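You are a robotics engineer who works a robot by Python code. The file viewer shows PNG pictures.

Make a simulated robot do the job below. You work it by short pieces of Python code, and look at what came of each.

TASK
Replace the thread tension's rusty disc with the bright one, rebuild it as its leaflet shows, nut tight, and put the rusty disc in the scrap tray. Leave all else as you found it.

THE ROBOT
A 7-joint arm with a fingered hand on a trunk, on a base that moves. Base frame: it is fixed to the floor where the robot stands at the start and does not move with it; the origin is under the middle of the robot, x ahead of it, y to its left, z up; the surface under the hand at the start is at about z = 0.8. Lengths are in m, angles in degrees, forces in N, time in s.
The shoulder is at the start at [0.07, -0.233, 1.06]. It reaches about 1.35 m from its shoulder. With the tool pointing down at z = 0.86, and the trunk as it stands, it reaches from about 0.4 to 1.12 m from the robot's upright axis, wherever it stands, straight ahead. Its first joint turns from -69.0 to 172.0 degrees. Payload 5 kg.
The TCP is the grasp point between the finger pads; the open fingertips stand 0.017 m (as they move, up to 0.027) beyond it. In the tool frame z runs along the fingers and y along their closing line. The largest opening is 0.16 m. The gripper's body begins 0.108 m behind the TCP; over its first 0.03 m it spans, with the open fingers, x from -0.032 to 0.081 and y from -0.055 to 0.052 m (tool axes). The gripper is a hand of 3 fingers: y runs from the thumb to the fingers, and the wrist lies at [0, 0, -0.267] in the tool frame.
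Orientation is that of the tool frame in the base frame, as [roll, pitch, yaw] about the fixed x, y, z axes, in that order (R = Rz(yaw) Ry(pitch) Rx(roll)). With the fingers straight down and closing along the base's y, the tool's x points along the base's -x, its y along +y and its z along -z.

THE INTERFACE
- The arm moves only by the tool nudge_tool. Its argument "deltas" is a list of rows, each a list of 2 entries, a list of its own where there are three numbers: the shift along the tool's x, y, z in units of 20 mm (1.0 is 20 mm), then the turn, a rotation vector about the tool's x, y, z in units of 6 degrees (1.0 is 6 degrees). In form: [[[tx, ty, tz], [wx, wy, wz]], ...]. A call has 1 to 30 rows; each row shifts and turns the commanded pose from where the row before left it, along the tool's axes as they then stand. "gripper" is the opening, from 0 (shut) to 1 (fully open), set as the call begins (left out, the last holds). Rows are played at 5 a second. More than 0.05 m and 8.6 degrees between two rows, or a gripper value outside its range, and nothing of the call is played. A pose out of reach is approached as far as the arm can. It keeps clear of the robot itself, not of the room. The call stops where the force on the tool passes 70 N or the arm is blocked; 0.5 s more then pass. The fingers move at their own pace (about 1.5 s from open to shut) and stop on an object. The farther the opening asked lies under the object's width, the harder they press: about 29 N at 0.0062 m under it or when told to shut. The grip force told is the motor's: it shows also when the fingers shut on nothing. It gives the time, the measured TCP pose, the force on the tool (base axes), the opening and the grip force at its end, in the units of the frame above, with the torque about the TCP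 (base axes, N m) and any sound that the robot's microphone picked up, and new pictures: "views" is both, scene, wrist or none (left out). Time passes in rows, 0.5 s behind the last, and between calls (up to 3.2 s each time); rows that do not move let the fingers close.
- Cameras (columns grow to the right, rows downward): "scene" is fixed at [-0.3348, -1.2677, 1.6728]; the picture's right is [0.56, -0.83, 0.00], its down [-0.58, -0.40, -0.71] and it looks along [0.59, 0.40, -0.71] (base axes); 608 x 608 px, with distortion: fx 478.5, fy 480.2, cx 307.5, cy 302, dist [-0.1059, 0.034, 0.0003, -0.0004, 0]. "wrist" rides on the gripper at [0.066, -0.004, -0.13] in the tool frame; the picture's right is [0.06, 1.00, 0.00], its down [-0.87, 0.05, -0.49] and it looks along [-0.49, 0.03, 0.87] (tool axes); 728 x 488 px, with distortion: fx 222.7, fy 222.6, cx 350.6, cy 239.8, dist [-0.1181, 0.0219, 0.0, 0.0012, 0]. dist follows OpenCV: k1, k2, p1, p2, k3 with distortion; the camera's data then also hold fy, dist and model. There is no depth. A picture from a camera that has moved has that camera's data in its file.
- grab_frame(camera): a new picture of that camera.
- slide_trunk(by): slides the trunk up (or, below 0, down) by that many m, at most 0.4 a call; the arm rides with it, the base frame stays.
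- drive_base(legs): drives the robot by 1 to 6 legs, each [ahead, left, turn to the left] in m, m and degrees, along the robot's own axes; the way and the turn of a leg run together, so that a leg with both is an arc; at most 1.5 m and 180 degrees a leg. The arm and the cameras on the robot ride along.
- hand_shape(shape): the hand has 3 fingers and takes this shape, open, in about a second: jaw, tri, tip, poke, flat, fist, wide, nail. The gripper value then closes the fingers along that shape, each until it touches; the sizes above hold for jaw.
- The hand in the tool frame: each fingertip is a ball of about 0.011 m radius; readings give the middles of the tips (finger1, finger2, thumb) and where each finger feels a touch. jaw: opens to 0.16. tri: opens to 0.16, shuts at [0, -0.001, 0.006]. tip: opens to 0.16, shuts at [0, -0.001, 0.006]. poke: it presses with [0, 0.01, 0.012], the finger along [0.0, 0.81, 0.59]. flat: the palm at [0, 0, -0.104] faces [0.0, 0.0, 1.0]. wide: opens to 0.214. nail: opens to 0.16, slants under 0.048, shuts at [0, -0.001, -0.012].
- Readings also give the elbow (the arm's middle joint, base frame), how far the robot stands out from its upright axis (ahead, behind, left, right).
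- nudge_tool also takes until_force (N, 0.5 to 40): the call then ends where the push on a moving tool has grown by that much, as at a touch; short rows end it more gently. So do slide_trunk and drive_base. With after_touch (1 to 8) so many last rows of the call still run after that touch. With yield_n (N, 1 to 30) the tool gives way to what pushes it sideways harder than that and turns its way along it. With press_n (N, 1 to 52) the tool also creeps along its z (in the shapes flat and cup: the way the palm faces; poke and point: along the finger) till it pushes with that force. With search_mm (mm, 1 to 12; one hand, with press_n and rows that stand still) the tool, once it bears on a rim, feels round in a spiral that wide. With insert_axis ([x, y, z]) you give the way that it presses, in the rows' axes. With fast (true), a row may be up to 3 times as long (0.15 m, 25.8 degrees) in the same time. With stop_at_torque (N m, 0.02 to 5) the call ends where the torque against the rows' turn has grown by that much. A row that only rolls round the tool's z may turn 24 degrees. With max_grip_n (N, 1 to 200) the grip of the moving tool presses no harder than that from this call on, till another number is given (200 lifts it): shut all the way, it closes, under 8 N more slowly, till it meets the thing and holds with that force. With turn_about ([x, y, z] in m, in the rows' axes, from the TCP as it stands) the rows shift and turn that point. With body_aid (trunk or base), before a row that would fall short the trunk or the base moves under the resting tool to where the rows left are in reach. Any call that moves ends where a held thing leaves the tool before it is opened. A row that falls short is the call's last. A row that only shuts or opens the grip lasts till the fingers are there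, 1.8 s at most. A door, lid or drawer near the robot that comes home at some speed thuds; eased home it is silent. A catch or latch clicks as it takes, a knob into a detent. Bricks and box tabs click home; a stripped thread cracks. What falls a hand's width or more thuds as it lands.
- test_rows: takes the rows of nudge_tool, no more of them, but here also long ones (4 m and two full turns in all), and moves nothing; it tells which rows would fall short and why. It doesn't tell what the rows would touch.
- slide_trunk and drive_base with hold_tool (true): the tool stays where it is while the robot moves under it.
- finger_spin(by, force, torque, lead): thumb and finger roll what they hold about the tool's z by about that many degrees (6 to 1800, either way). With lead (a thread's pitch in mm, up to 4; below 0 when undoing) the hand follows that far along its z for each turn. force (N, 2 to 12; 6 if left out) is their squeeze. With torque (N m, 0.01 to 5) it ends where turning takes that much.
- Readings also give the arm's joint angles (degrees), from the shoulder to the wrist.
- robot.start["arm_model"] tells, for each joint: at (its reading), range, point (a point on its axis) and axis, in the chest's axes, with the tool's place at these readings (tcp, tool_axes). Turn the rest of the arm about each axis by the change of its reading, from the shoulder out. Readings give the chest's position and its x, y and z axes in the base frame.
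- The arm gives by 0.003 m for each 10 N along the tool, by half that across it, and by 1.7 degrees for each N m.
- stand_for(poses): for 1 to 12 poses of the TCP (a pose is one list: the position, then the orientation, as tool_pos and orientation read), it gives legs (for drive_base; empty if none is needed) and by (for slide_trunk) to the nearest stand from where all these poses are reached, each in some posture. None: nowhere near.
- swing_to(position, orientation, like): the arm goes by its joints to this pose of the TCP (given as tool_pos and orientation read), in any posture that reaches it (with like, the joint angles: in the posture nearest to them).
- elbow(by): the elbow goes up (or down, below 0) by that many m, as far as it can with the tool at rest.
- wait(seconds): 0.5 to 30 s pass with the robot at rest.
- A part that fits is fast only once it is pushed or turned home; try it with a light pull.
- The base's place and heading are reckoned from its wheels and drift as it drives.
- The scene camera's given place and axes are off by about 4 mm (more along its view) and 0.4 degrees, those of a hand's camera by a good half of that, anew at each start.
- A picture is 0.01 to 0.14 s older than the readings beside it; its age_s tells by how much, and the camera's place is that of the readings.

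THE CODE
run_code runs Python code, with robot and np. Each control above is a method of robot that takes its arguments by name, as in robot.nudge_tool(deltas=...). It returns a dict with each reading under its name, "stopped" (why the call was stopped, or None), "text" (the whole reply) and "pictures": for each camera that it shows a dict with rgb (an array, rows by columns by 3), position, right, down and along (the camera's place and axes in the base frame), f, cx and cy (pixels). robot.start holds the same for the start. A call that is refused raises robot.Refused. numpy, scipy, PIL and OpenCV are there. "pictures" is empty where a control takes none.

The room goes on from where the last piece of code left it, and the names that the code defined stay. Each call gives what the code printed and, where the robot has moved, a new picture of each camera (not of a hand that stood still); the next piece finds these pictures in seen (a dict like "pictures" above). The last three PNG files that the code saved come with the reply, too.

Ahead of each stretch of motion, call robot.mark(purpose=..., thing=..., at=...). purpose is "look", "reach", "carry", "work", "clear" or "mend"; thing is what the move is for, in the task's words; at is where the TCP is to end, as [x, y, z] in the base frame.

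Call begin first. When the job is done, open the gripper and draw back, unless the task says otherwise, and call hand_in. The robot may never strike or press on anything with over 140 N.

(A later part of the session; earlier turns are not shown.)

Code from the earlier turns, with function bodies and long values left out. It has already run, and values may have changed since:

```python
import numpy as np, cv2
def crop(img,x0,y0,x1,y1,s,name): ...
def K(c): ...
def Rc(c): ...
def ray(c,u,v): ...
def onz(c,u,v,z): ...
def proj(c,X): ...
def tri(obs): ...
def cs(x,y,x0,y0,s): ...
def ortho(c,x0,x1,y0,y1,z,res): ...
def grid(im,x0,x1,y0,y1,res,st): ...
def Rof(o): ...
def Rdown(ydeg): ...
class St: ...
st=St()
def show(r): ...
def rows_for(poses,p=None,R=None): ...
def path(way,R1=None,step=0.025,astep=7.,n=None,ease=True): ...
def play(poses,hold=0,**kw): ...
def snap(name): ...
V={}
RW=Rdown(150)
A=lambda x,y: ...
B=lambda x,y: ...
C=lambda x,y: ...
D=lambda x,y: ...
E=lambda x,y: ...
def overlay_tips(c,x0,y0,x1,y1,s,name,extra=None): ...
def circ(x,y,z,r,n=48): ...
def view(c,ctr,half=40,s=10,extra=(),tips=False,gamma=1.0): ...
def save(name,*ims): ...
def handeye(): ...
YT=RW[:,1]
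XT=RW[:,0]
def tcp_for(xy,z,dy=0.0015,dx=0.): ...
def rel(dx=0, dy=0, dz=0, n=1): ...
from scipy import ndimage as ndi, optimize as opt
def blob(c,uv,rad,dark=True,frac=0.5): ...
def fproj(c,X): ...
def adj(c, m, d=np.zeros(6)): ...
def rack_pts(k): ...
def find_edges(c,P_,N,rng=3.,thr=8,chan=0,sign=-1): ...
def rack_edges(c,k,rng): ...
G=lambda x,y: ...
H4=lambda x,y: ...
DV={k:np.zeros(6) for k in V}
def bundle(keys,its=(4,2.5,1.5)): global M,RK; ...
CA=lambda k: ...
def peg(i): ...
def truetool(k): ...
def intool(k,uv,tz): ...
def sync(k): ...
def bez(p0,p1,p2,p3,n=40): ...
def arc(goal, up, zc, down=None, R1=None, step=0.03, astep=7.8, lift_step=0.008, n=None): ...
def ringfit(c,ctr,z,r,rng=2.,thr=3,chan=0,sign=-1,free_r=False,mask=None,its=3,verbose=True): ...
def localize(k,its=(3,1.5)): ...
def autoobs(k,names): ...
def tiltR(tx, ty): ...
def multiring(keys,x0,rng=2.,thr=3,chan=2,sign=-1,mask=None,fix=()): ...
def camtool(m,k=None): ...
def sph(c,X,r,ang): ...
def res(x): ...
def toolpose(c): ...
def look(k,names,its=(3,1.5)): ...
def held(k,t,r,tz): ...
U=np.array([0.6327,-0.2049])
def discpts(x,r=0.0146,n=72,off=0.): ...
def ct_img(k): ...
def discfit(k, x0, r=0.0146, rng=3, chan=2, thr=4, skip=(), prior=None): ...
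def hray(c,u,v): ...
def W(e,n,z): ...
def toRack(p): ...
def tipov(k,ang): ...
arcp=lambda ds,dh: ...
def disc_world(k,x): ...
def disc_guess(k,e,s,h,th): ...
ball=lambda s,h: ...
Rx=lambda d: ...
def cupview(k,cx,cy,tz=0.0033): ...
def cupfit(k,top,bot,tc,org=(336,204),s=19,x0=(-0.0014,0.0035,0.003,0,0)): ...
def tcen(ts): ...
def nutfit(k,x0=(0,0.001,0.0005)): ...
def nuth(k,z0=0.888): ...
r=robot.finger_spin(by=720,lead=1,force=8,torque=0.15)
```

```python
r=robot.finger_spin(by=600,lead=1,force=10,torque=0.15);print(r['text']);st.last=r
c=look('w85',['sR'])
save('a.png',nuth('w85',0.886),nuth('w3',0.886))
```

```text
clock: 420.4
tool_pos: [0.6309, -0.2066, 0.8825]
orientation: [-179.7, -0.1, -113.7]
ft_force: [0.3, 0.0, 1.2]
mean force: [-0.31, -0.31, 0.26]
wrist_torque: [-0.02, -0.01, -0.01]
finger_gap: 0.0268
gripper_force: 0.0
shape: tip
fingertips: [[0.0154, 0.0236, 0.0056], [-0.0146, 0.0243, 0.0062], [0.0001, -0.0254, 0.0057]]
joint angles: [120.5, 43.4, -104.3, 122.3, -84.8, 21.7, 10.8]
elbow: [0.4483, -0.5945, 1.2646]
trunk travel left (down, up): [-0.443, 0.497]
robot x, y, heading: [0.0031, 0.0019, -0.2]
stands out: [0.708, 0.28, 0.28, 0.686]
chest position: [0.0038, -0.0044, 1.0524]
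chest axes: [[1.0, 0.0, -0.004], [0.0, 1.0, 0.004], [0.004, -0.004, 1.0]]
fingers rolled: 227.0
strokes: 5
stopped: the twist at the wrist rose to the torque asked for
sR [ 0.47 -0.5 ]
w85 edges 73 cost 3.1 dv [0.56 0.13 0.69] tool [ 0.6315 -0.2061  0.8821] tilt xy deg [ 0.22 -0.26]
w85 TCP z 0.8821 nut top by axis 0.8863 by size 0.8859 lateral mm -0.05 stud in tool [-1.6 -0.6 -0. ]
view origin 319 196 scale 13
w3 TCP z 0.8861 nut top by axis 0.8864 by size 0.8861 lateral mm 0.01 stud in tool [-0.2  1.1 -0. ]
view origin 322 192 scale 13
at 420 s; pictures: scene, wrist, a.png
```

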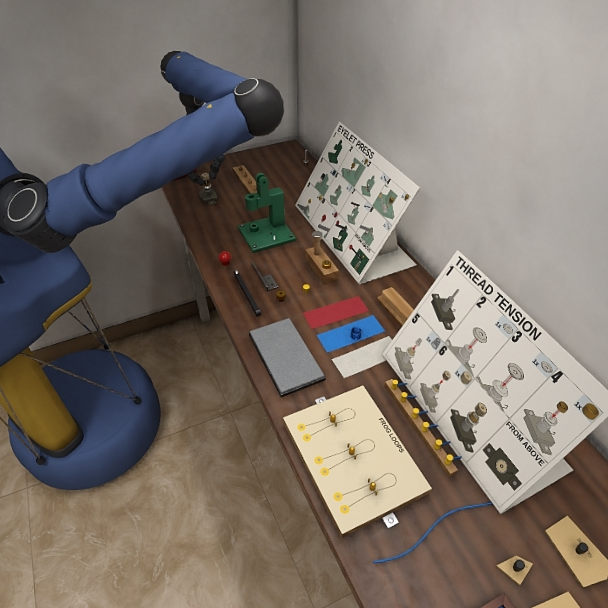

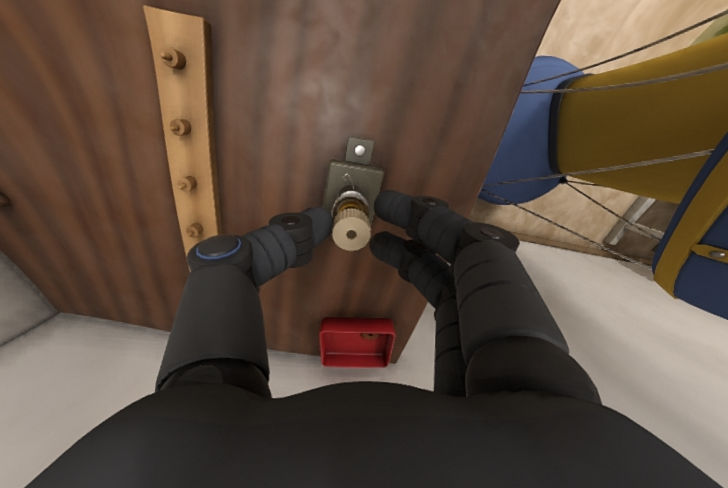

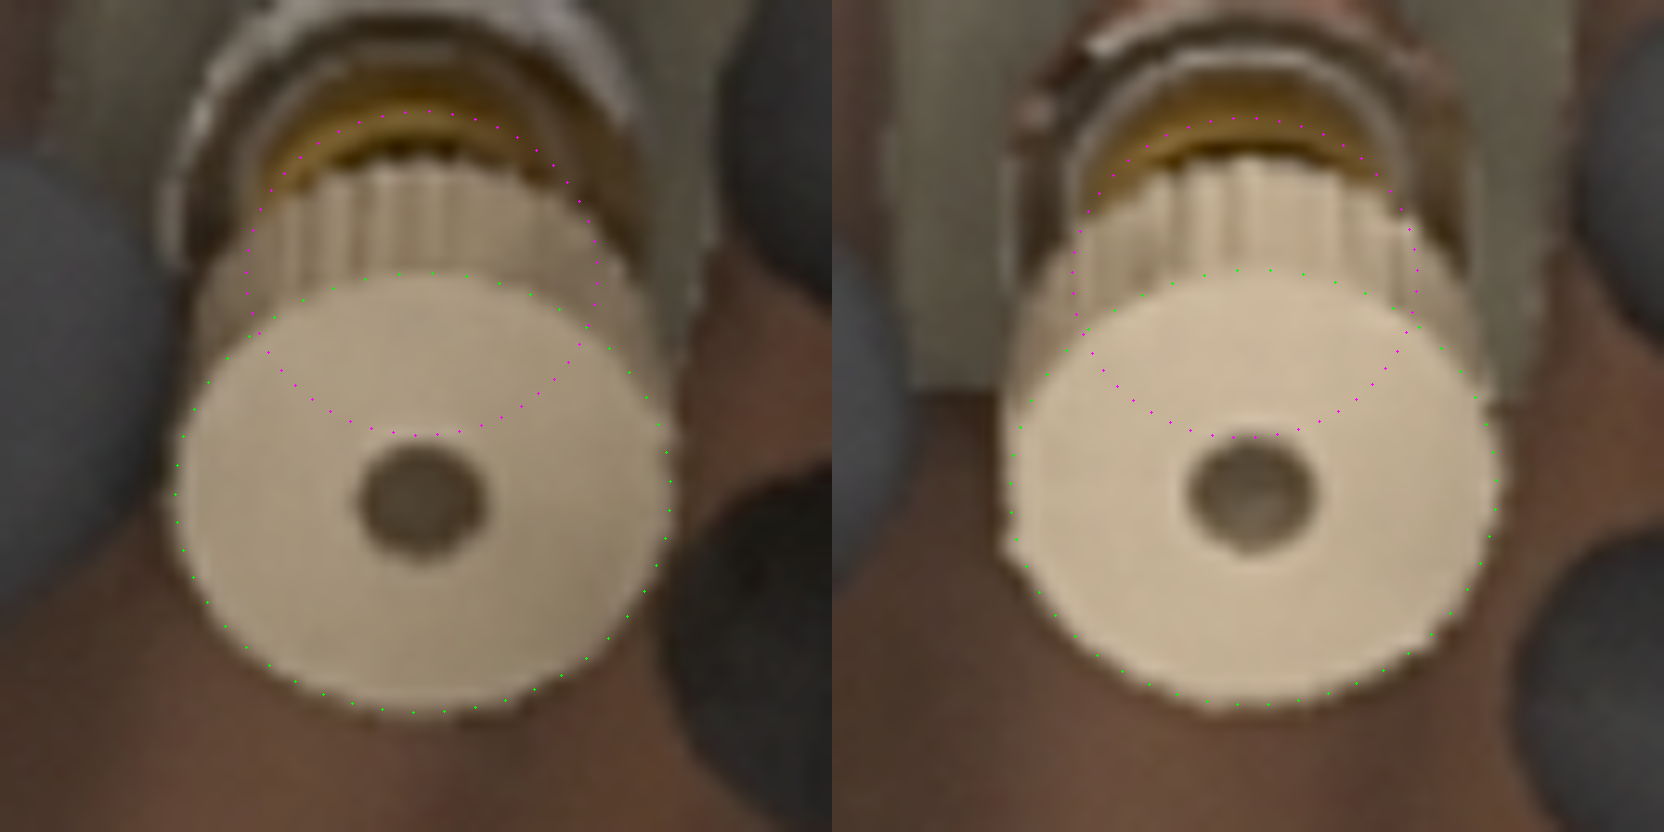

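```python
def scan(o,name,depth=0):
    if isinstance(o,dict):
        t=o.get('text') if 'text' in o else None
        if isinstance(t,str) and 'rolled' in t: print('##',name,[l for l in t.split('\n') if l.startswith(('clock','fingers','strokes','stopped','wrist_t'))])
    elif isinstance(o,(list,tuple)) and depth<2 and len(o)<200:
        for i,e in enumerate(o): scan(e,f'{name}[{i}]',depth+1)
for k_,v_ in list(globals().items()): scan(v_,k_)
print([a for a in dir(robot) if not a.startswith('_')])
sc=robot.grab_frame(camera='scene');sc=sc['pictures']['scene'] if 'pictures' in sc else sc
s0=robot.start['pictures']['scene']
save('a.png',cv2.resize(s0['rgb'],None,fx=1.4,fy=1.4),cv2.resize(sc['rgb'],None,fx=1.4,fy=1.4))
```

```text
## r ['clock: 420.4', 'wrist_torque: [-0.02, -0.01, -0.01]', 'fingers rolled: 227.0', 'strokes: 5', 'stopped: the twist at the wrist rose to the torque asked for']
['Refused', 'start']
at 420 s; pictures: a.png
```

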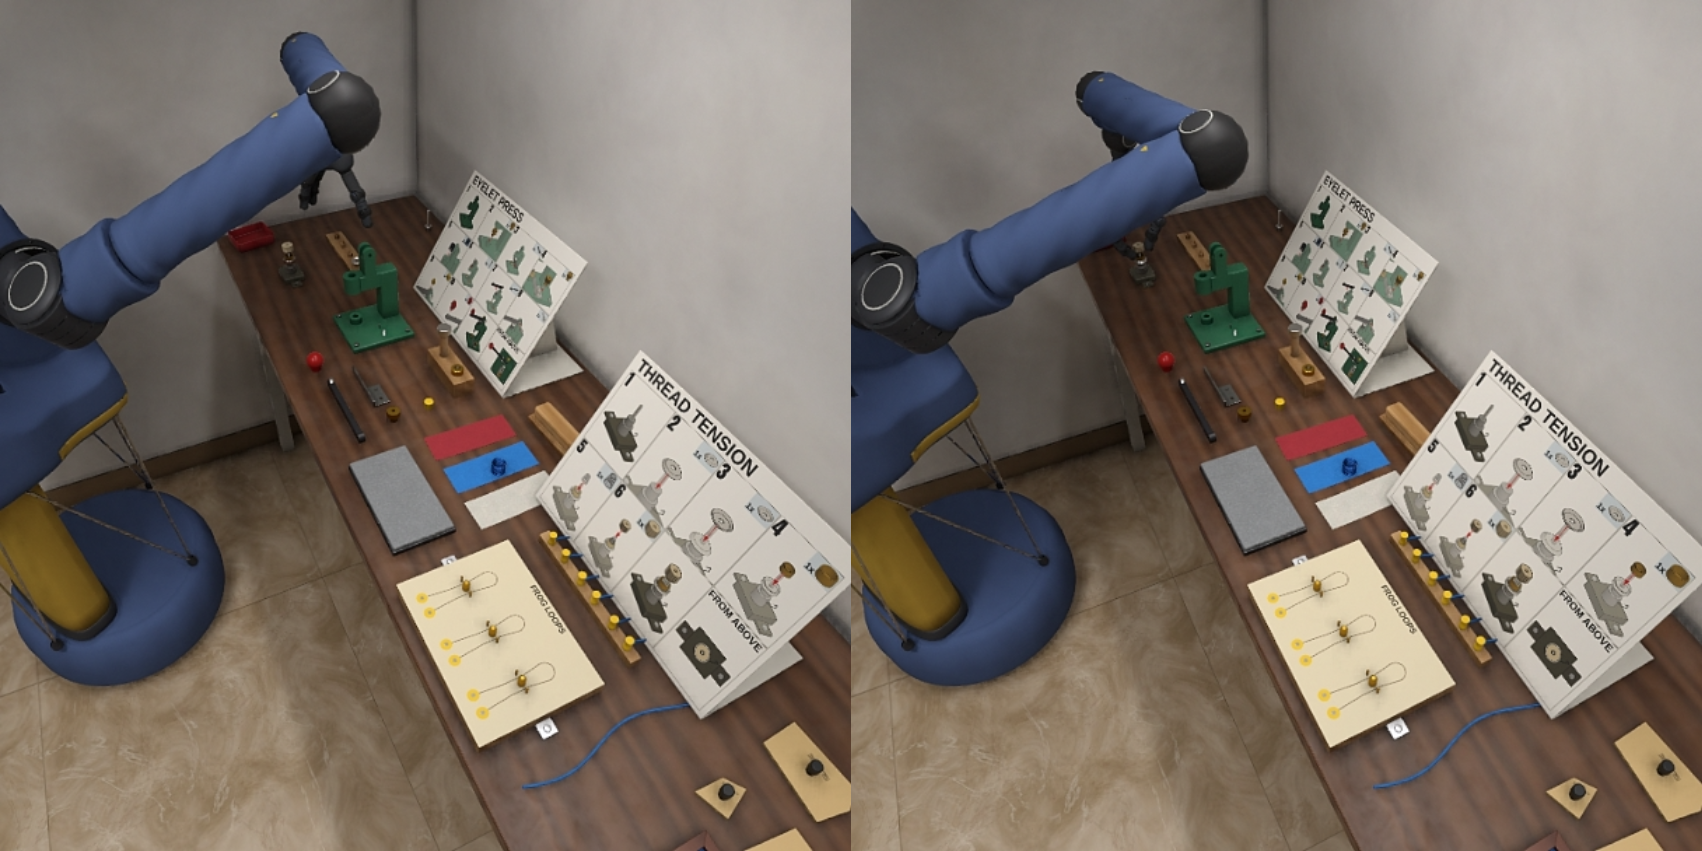

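```python
st.p,st.R=truetool('w85')
robot.mark(purpose='work',thing='the nut',at=[float(U[0]),float(U[1]),0.8825])
r=play(rel(dx=-0.0011,dy=-0.0008),hold=4,gripper=0,max_grip_n=14)
snap('w86');DV['w86']=np.zeros(6)
r=robot.nudge_tool(deltas=[[[0,0,0],[0,0,1.5/6]]]*14,stop_at_torque=0.25);show(r)
snap('w87');DV['w87']=np.zeros(6)
save('a.png',view(V['w86'],(353,226),34,12,gamma=0.8),view(V['w87'],(353,226),34,12,gamma=0.8))
```

```text
{'stopped': None, 'clock': 421.8, 'tool_pos': [0.6325, -0.2076, 0.8829], 'orientation': [-179.7, -0.1, -113.7], 'ft_force': [-0.2, -0.1, 0.7], 'wrist_torque': [0.01, 0.02, 0.0], 'finger_gap': 0.0155, 'gripper_force': 9.4, 'fingertips': [[0.0147, 0.0143, 0.0057], [-0.0153, 0.0152, 0.0066], [-0.0002, -0.021, 0.0044]]}
    mean force: [-0.79, -0.43, 0.1]
    touch: [[0.008, 0.0094, 0.0061], [-0.0103, 0.009, 0.0056], [-0.0006, -0.0125, 0.0042]]
    joint angles: [121.1, 43.2, -105.1, 122.2, -84.2, 21.9, 10.7]
    joints allow a turn about the tool's z of: [160.0, -180.0]
   cmd [ 0.6327 -0.2054  0.8821] err mm [-0.2 -2.2  0.8]
{'stopped': None, 'clock': 426.6, 'tool_pos': [0.6326, -0.2076, 0.8829], 'orientation': [-179.3, -0.2, -134.4], 'ft_force': [-1.8, -0.2, 0.0], 'wrist_torque': [0.03, 0.03, 0.22], 'finger_gap': 0.015, 'gripper_force': 13.7, 'fingertips': [[0.0149, 0.0125, 0.0063], [-0.0151, 0.0157, 0.0055], [-0.0002, -0.021, 0.0044]]}
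    touch: [[0.0097, 0.0065, 0.0062], [-0.0104, 0.0099, 0.0061], [0.0009, -0.0118, 0.0035]]
    joint angles: [131.6, 40.0, -119.6, 122.9, -73.0, 24.7, 32.7]
    joints allow a turn about the tool's z of: [140.0, -210.0]
view origin 319 192 scale 12
view origin 319 192 scale 12
at 427 s; pictures: scene, wrist, a.png
```

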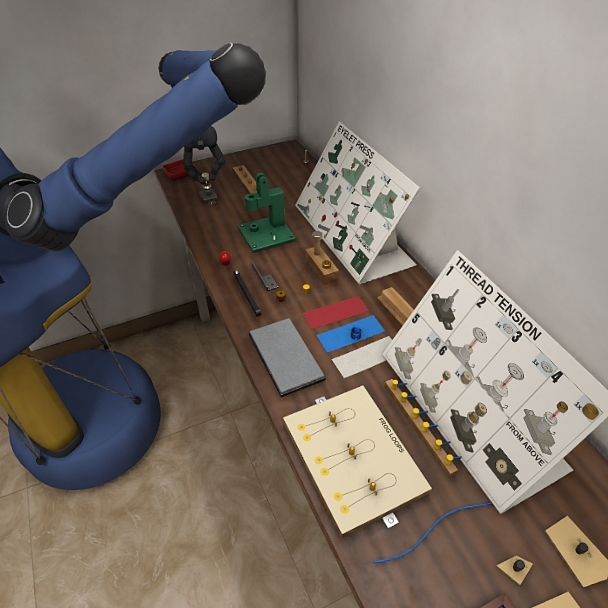

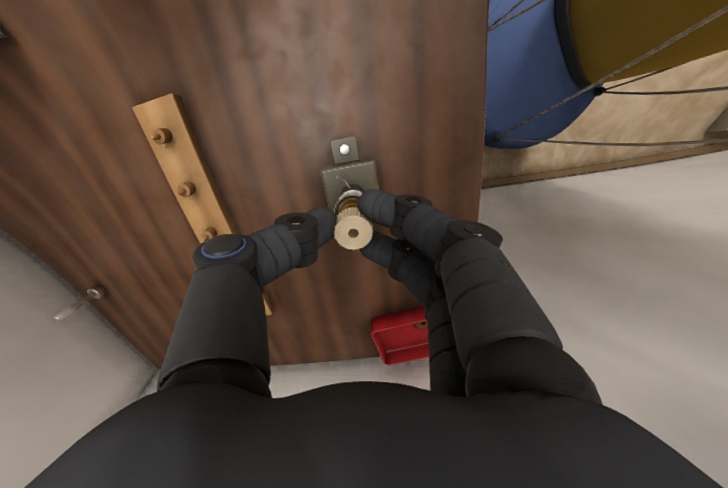

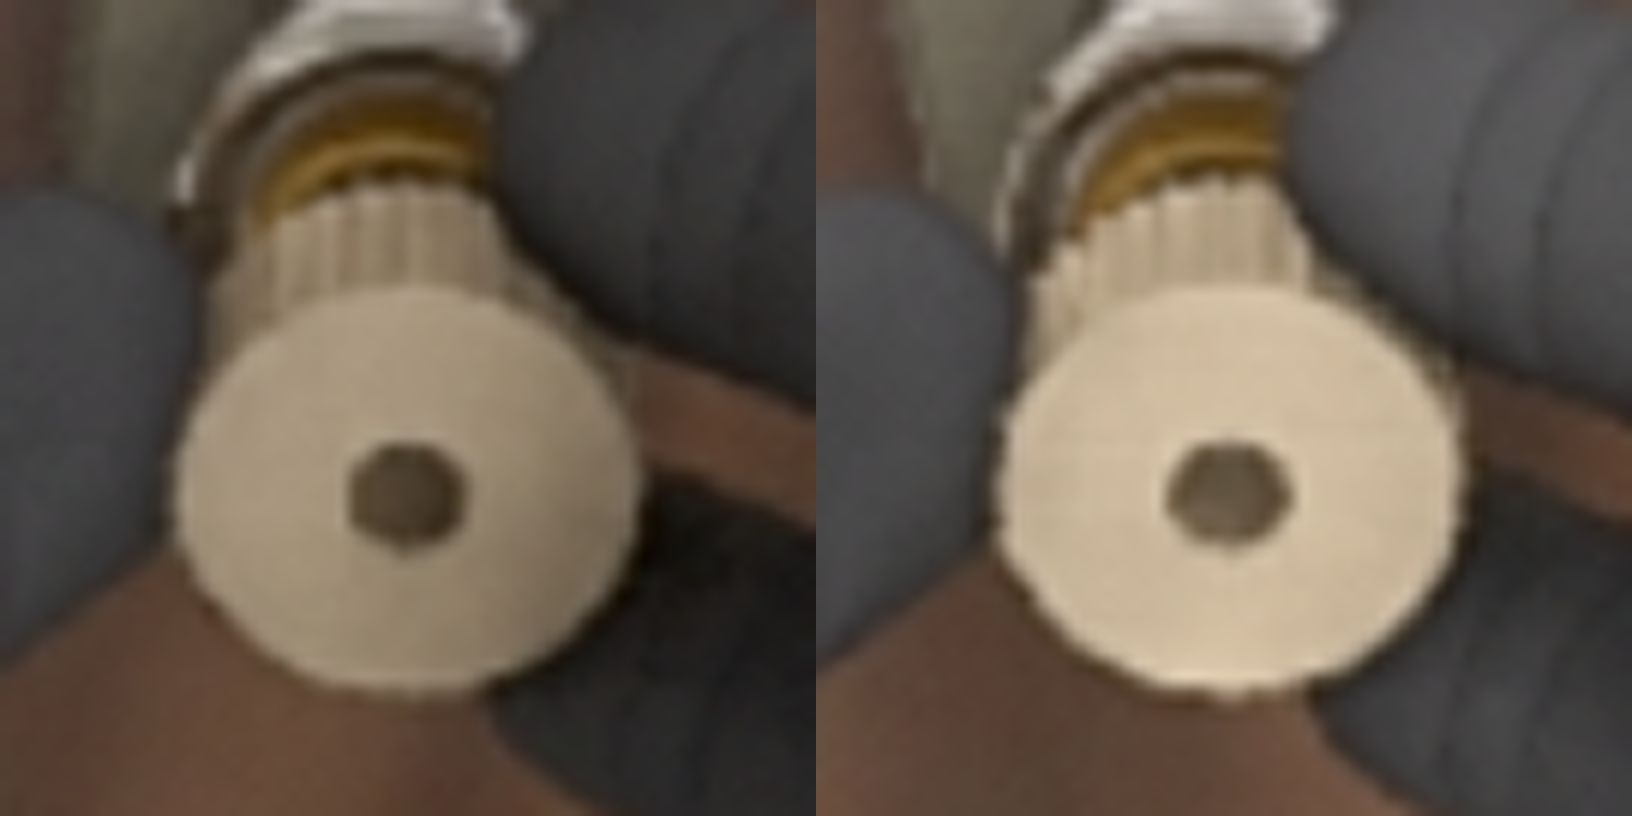

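```python
def avg(n=6):
    ims=[robot.grab_frame(camera='wrist') for i in range(n)]
    ims=[(i['pictures']['wrist'] if 'pictures' in i else i) for i in ims]
    c=dict(ims[0]);c['rgb']=np.mean([i['rgb'].astype(float) for i in ims],0).astype(np.uint8);return c
A1=avg()
r=robot.nudge_tool(deltas=[[[0,0,0],[0,0,1.25/6]]]*4+[[[0,0,0],[0,0,0]]]*3,stop_at_torque=0.08);show(r)
A2=avg()
def nrm(im): return np.clip((im.astype(float)-60)*1.6,0,255).astype(np.uint8)
a1=view(A1,(353,222),22,18);a2=view(A2,(353,222),22,18)
save('a.png',np.concatenate([nrm(a1)[100:450],nrm(a2)[100:450]],0))
for A in (V['w86'],A1,A2):
    g=A['rgb'][209:214,340:362].astype(float).mean((0,2));print(np.round(g-ndi.gaussian_filter1d(g,2)).astype(int))
```

```text
{'stopped': None, 'clock': 428.1, 'tool_pos': [0.6325, -0.2077, 0.8829], 'orientation': [-179.6, -0.1, -139.5], 'ft_force': [-1.5, -2.8, 0.7], 'wrist_torque': [0.05, -0.01, 0.15], 'finger_gap': 0.0154, 'gripper_force': 14.4, 'fingertips': [[0.0149, 0.0125, 0.0063], [-0.0151, 0.0157, 0.0055], [-0.0002, -0.021, 0.0044]]}
    mean force: [-1.81, -2.33, -0.13]
    touch: [[0.0084, 0.0072, 0.0062], [-0.0099, 0.01, 0.0056], [-0.0002, -0.0118, 0.0035]]
    joint angles: [131.7, 40.0, -119.7, 122.9, -72.9, 24.8, 37.8]
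    joints allow a turn about the tool's z of: [130.0, -210.0]
view origin 331 200 scale 18
view origin 331 200 scale 18
[-12 -10   7   7   1   3  11  -3  -7   4   4  -4  -5   7   3  -1   2   4
   6  14  -6 -26]
[-12 -12   9   1  -1  11   8  -8   3   7   1  -4   0   0   5  10   3   4
  17   3 -21 -22]
[-13   0  -2  -7   5  16  -4  -2  10   5   2  -2 -12   1  14  -3   1  15
  15  -5 -19 -17]
at 428 s; pictures: scene, wrist, a.png
```

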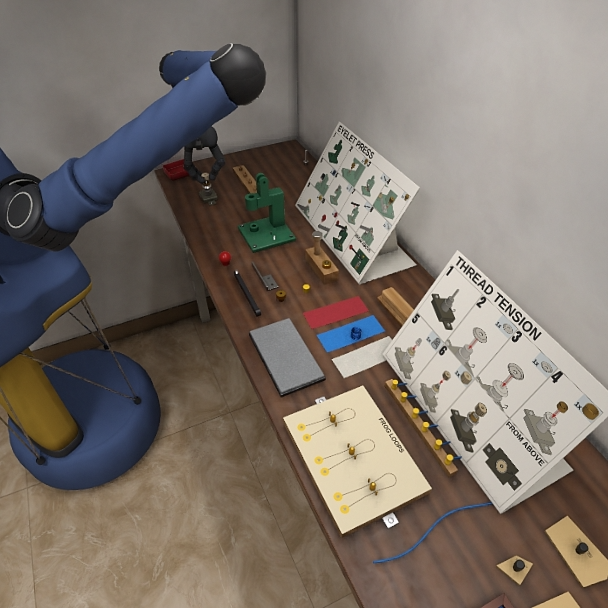

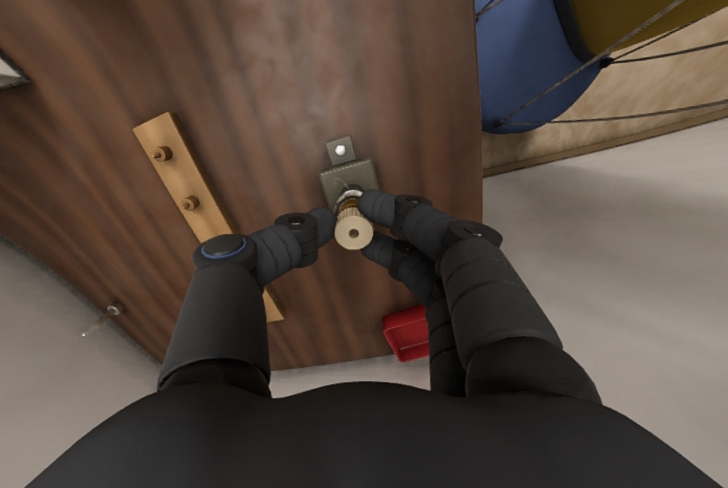

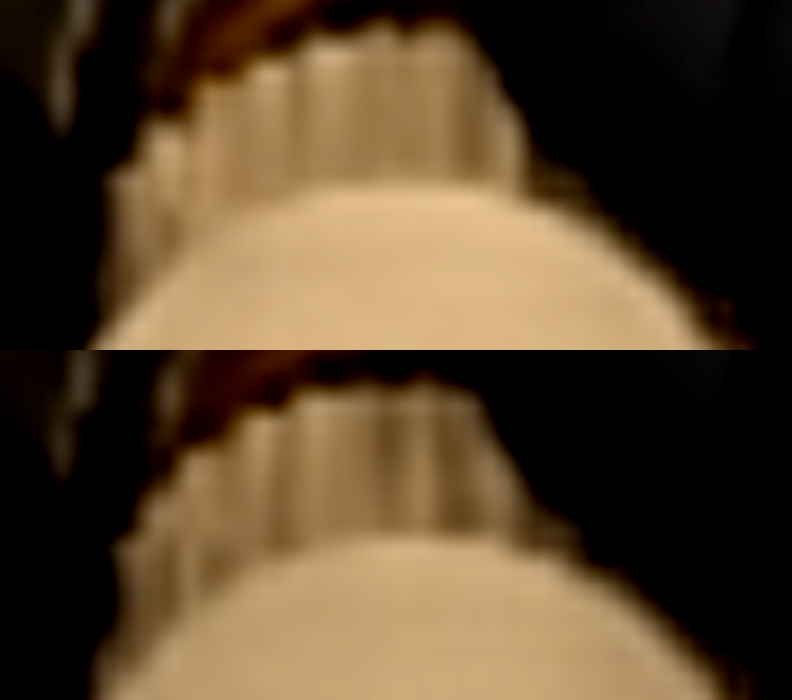

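```python
st.p=np.array(st.last['tool_pos']);st.R=Rof(st.last['orientation'])
g=st.p+[-0.02,0,0.125]
robot.mark(purpose='clear',thing='the nut',at=[float(v) for v in g])
r=play([(st.p.copy(),st.R)]*2+path([st.p+[0,0,0.04],g],R1=RW,step=0.022),gripper=1.0,max_grip_n=200)
A=avg()
c=snap('w88');DV['w88']=np.zeros(6)
save('a.png',view(A,np.r_[U[:2],0.86],30,14,gamma=0.8),view(A,np.array([0.70,0.0,0.80]),42,10,gamma=0.8))
sc=robot.grab_frame(camera='scene');sc=sc['pictures']['scene'] if 'pictures' in sc else sc
save('b.png',view(s0,(220,190),65,6,gamma=0.8),view(sc,(220,190),65,6,gamma=0.8))
```

```text
{'stopped': None, 'clock': 432.2, 'tool_pos': [0.6118, -0.2056, 1.0064], 'orientation': [-179.5, 0.0, -120.1], 'ft_force': [0.9, -0.3, -0.2], 'wrist_torque': [-0.01, -0.01, 0.02], 'finger_gap': 0.1603, 'gripper_force': 0.0, 'fingertips': [[0.015, 0.0907, 0.007], [-0.0151, 0.0898, 0.0071], [0.0001, -0.0933, 0.005]]}
    joint angles: [144.6, 38.6, -121.0, 120.7, -75.0, 37.4, 15.6]
    joints allow a turn about the tool's z of: [150.0, -190.0]
   cmd [ 0.6125 -0.2077  1.0079] err mm [-0.7  2.1 -1.5]
view origin 308 155 scale 14
view origin 316 242 scale 10
view origin 155 125 scale 6
view origin 155 125 scale 6
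at 432 s; pictures: scene, wrist, a.png, b.png
```

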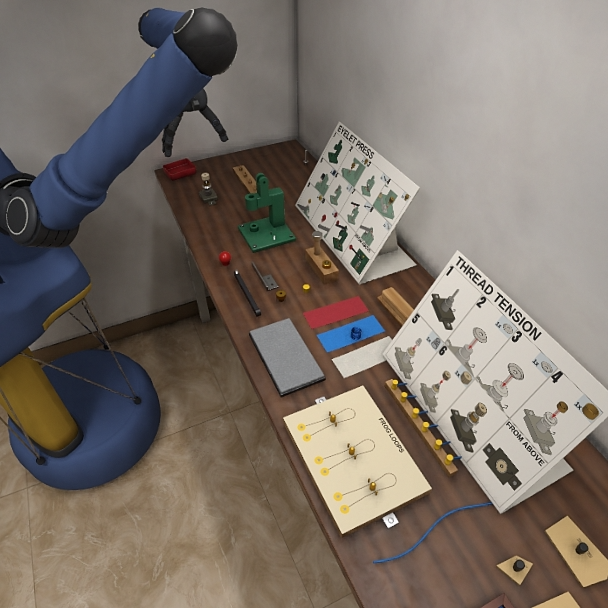

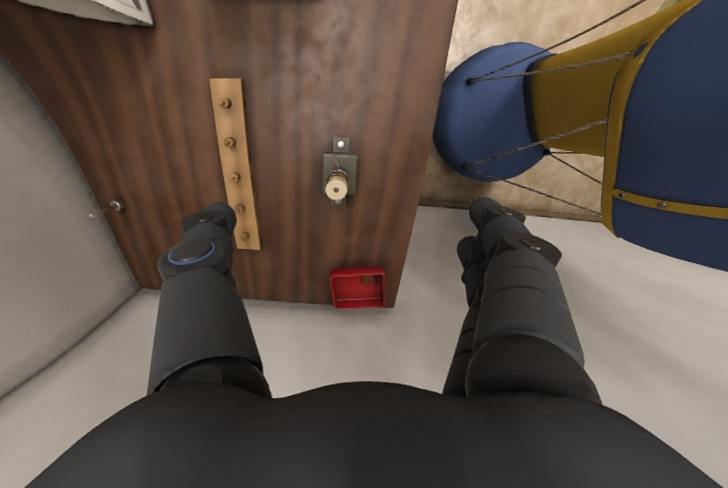

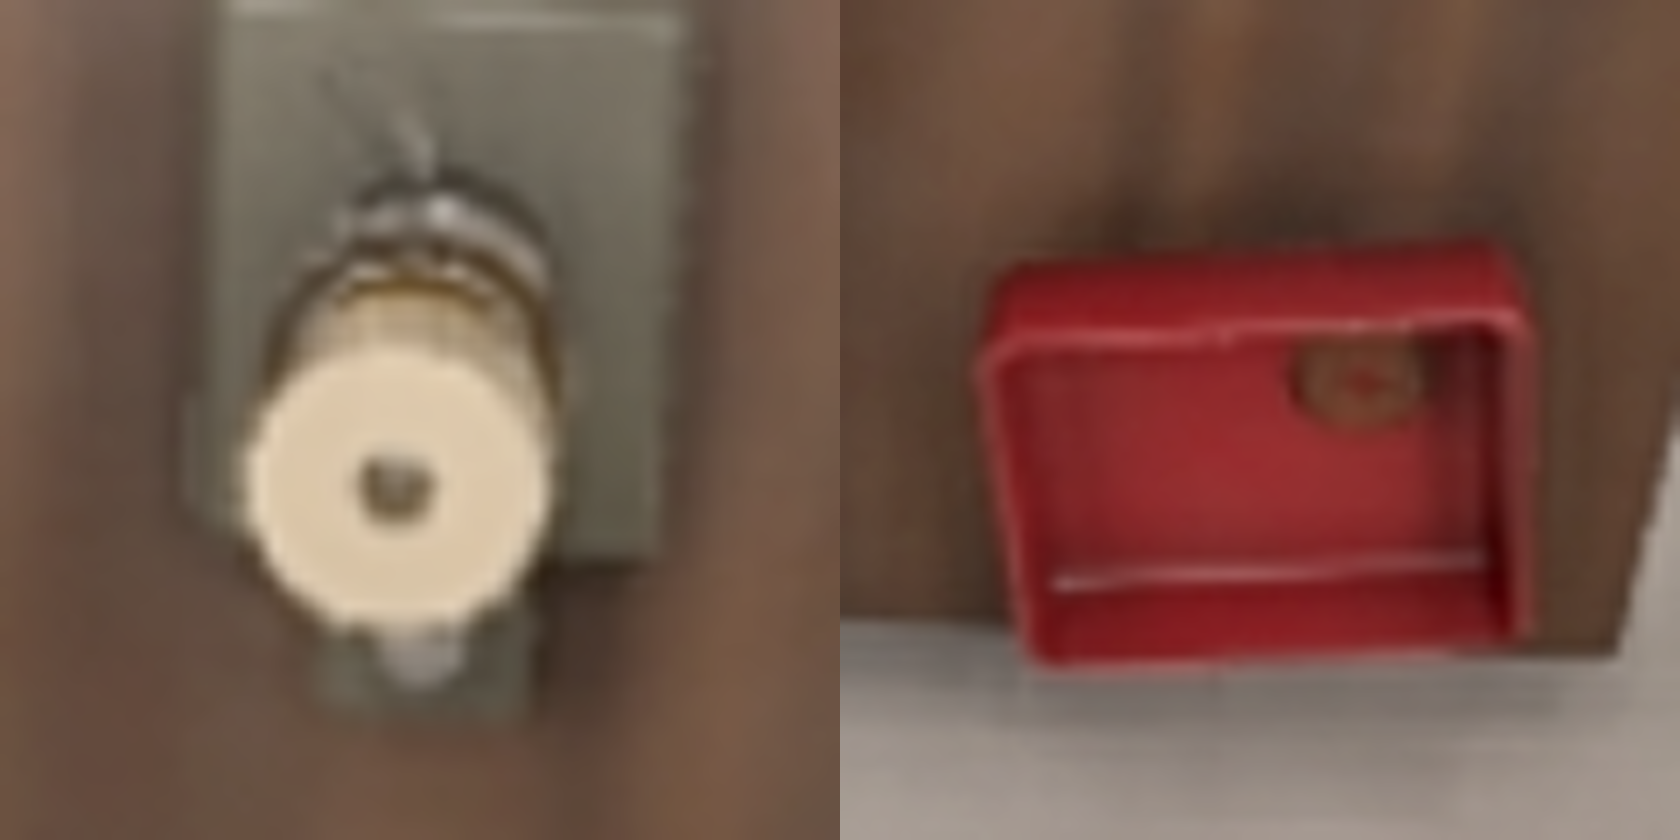

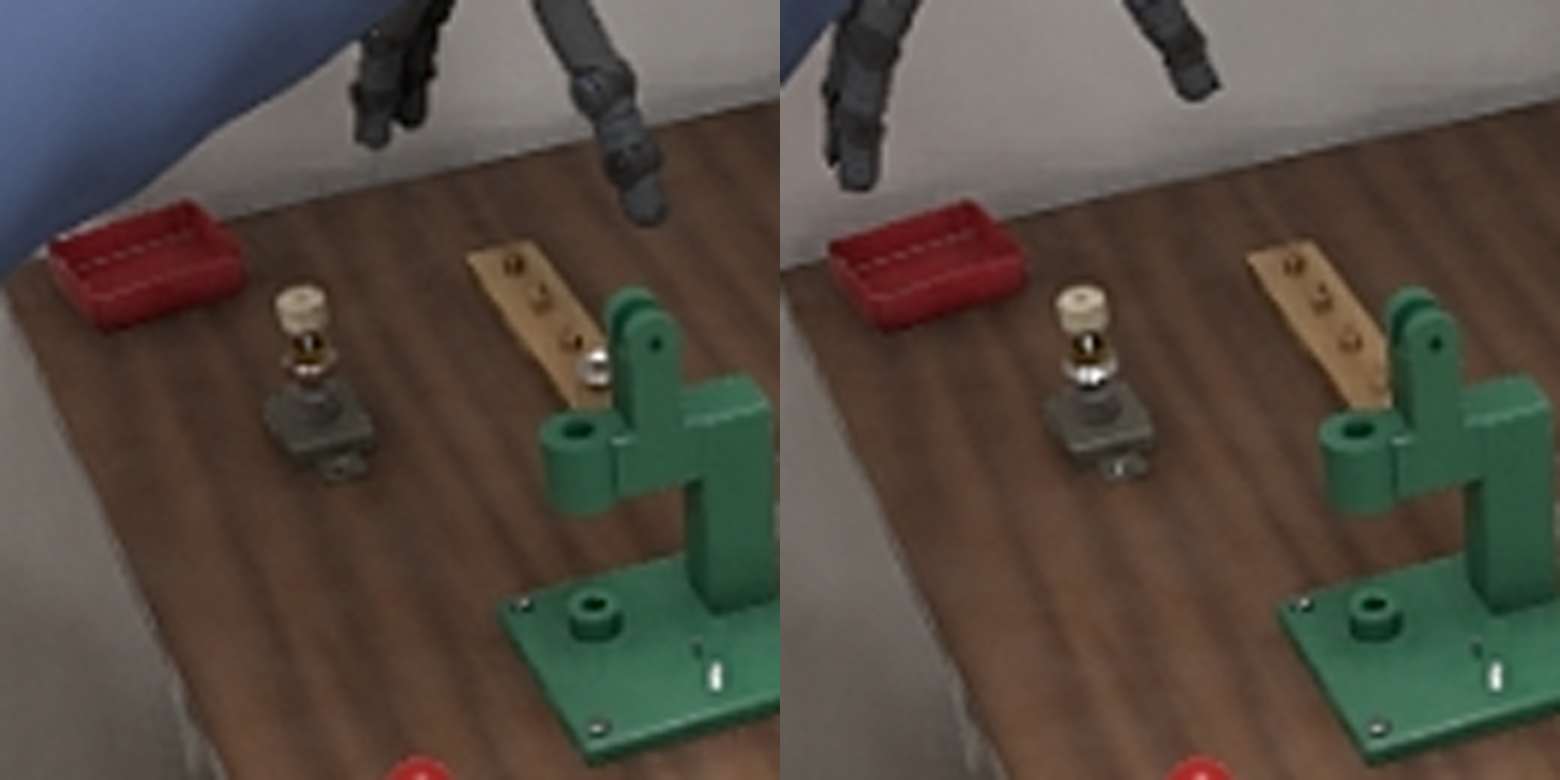

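Request:
hand_in()

```text
Handed in.
```

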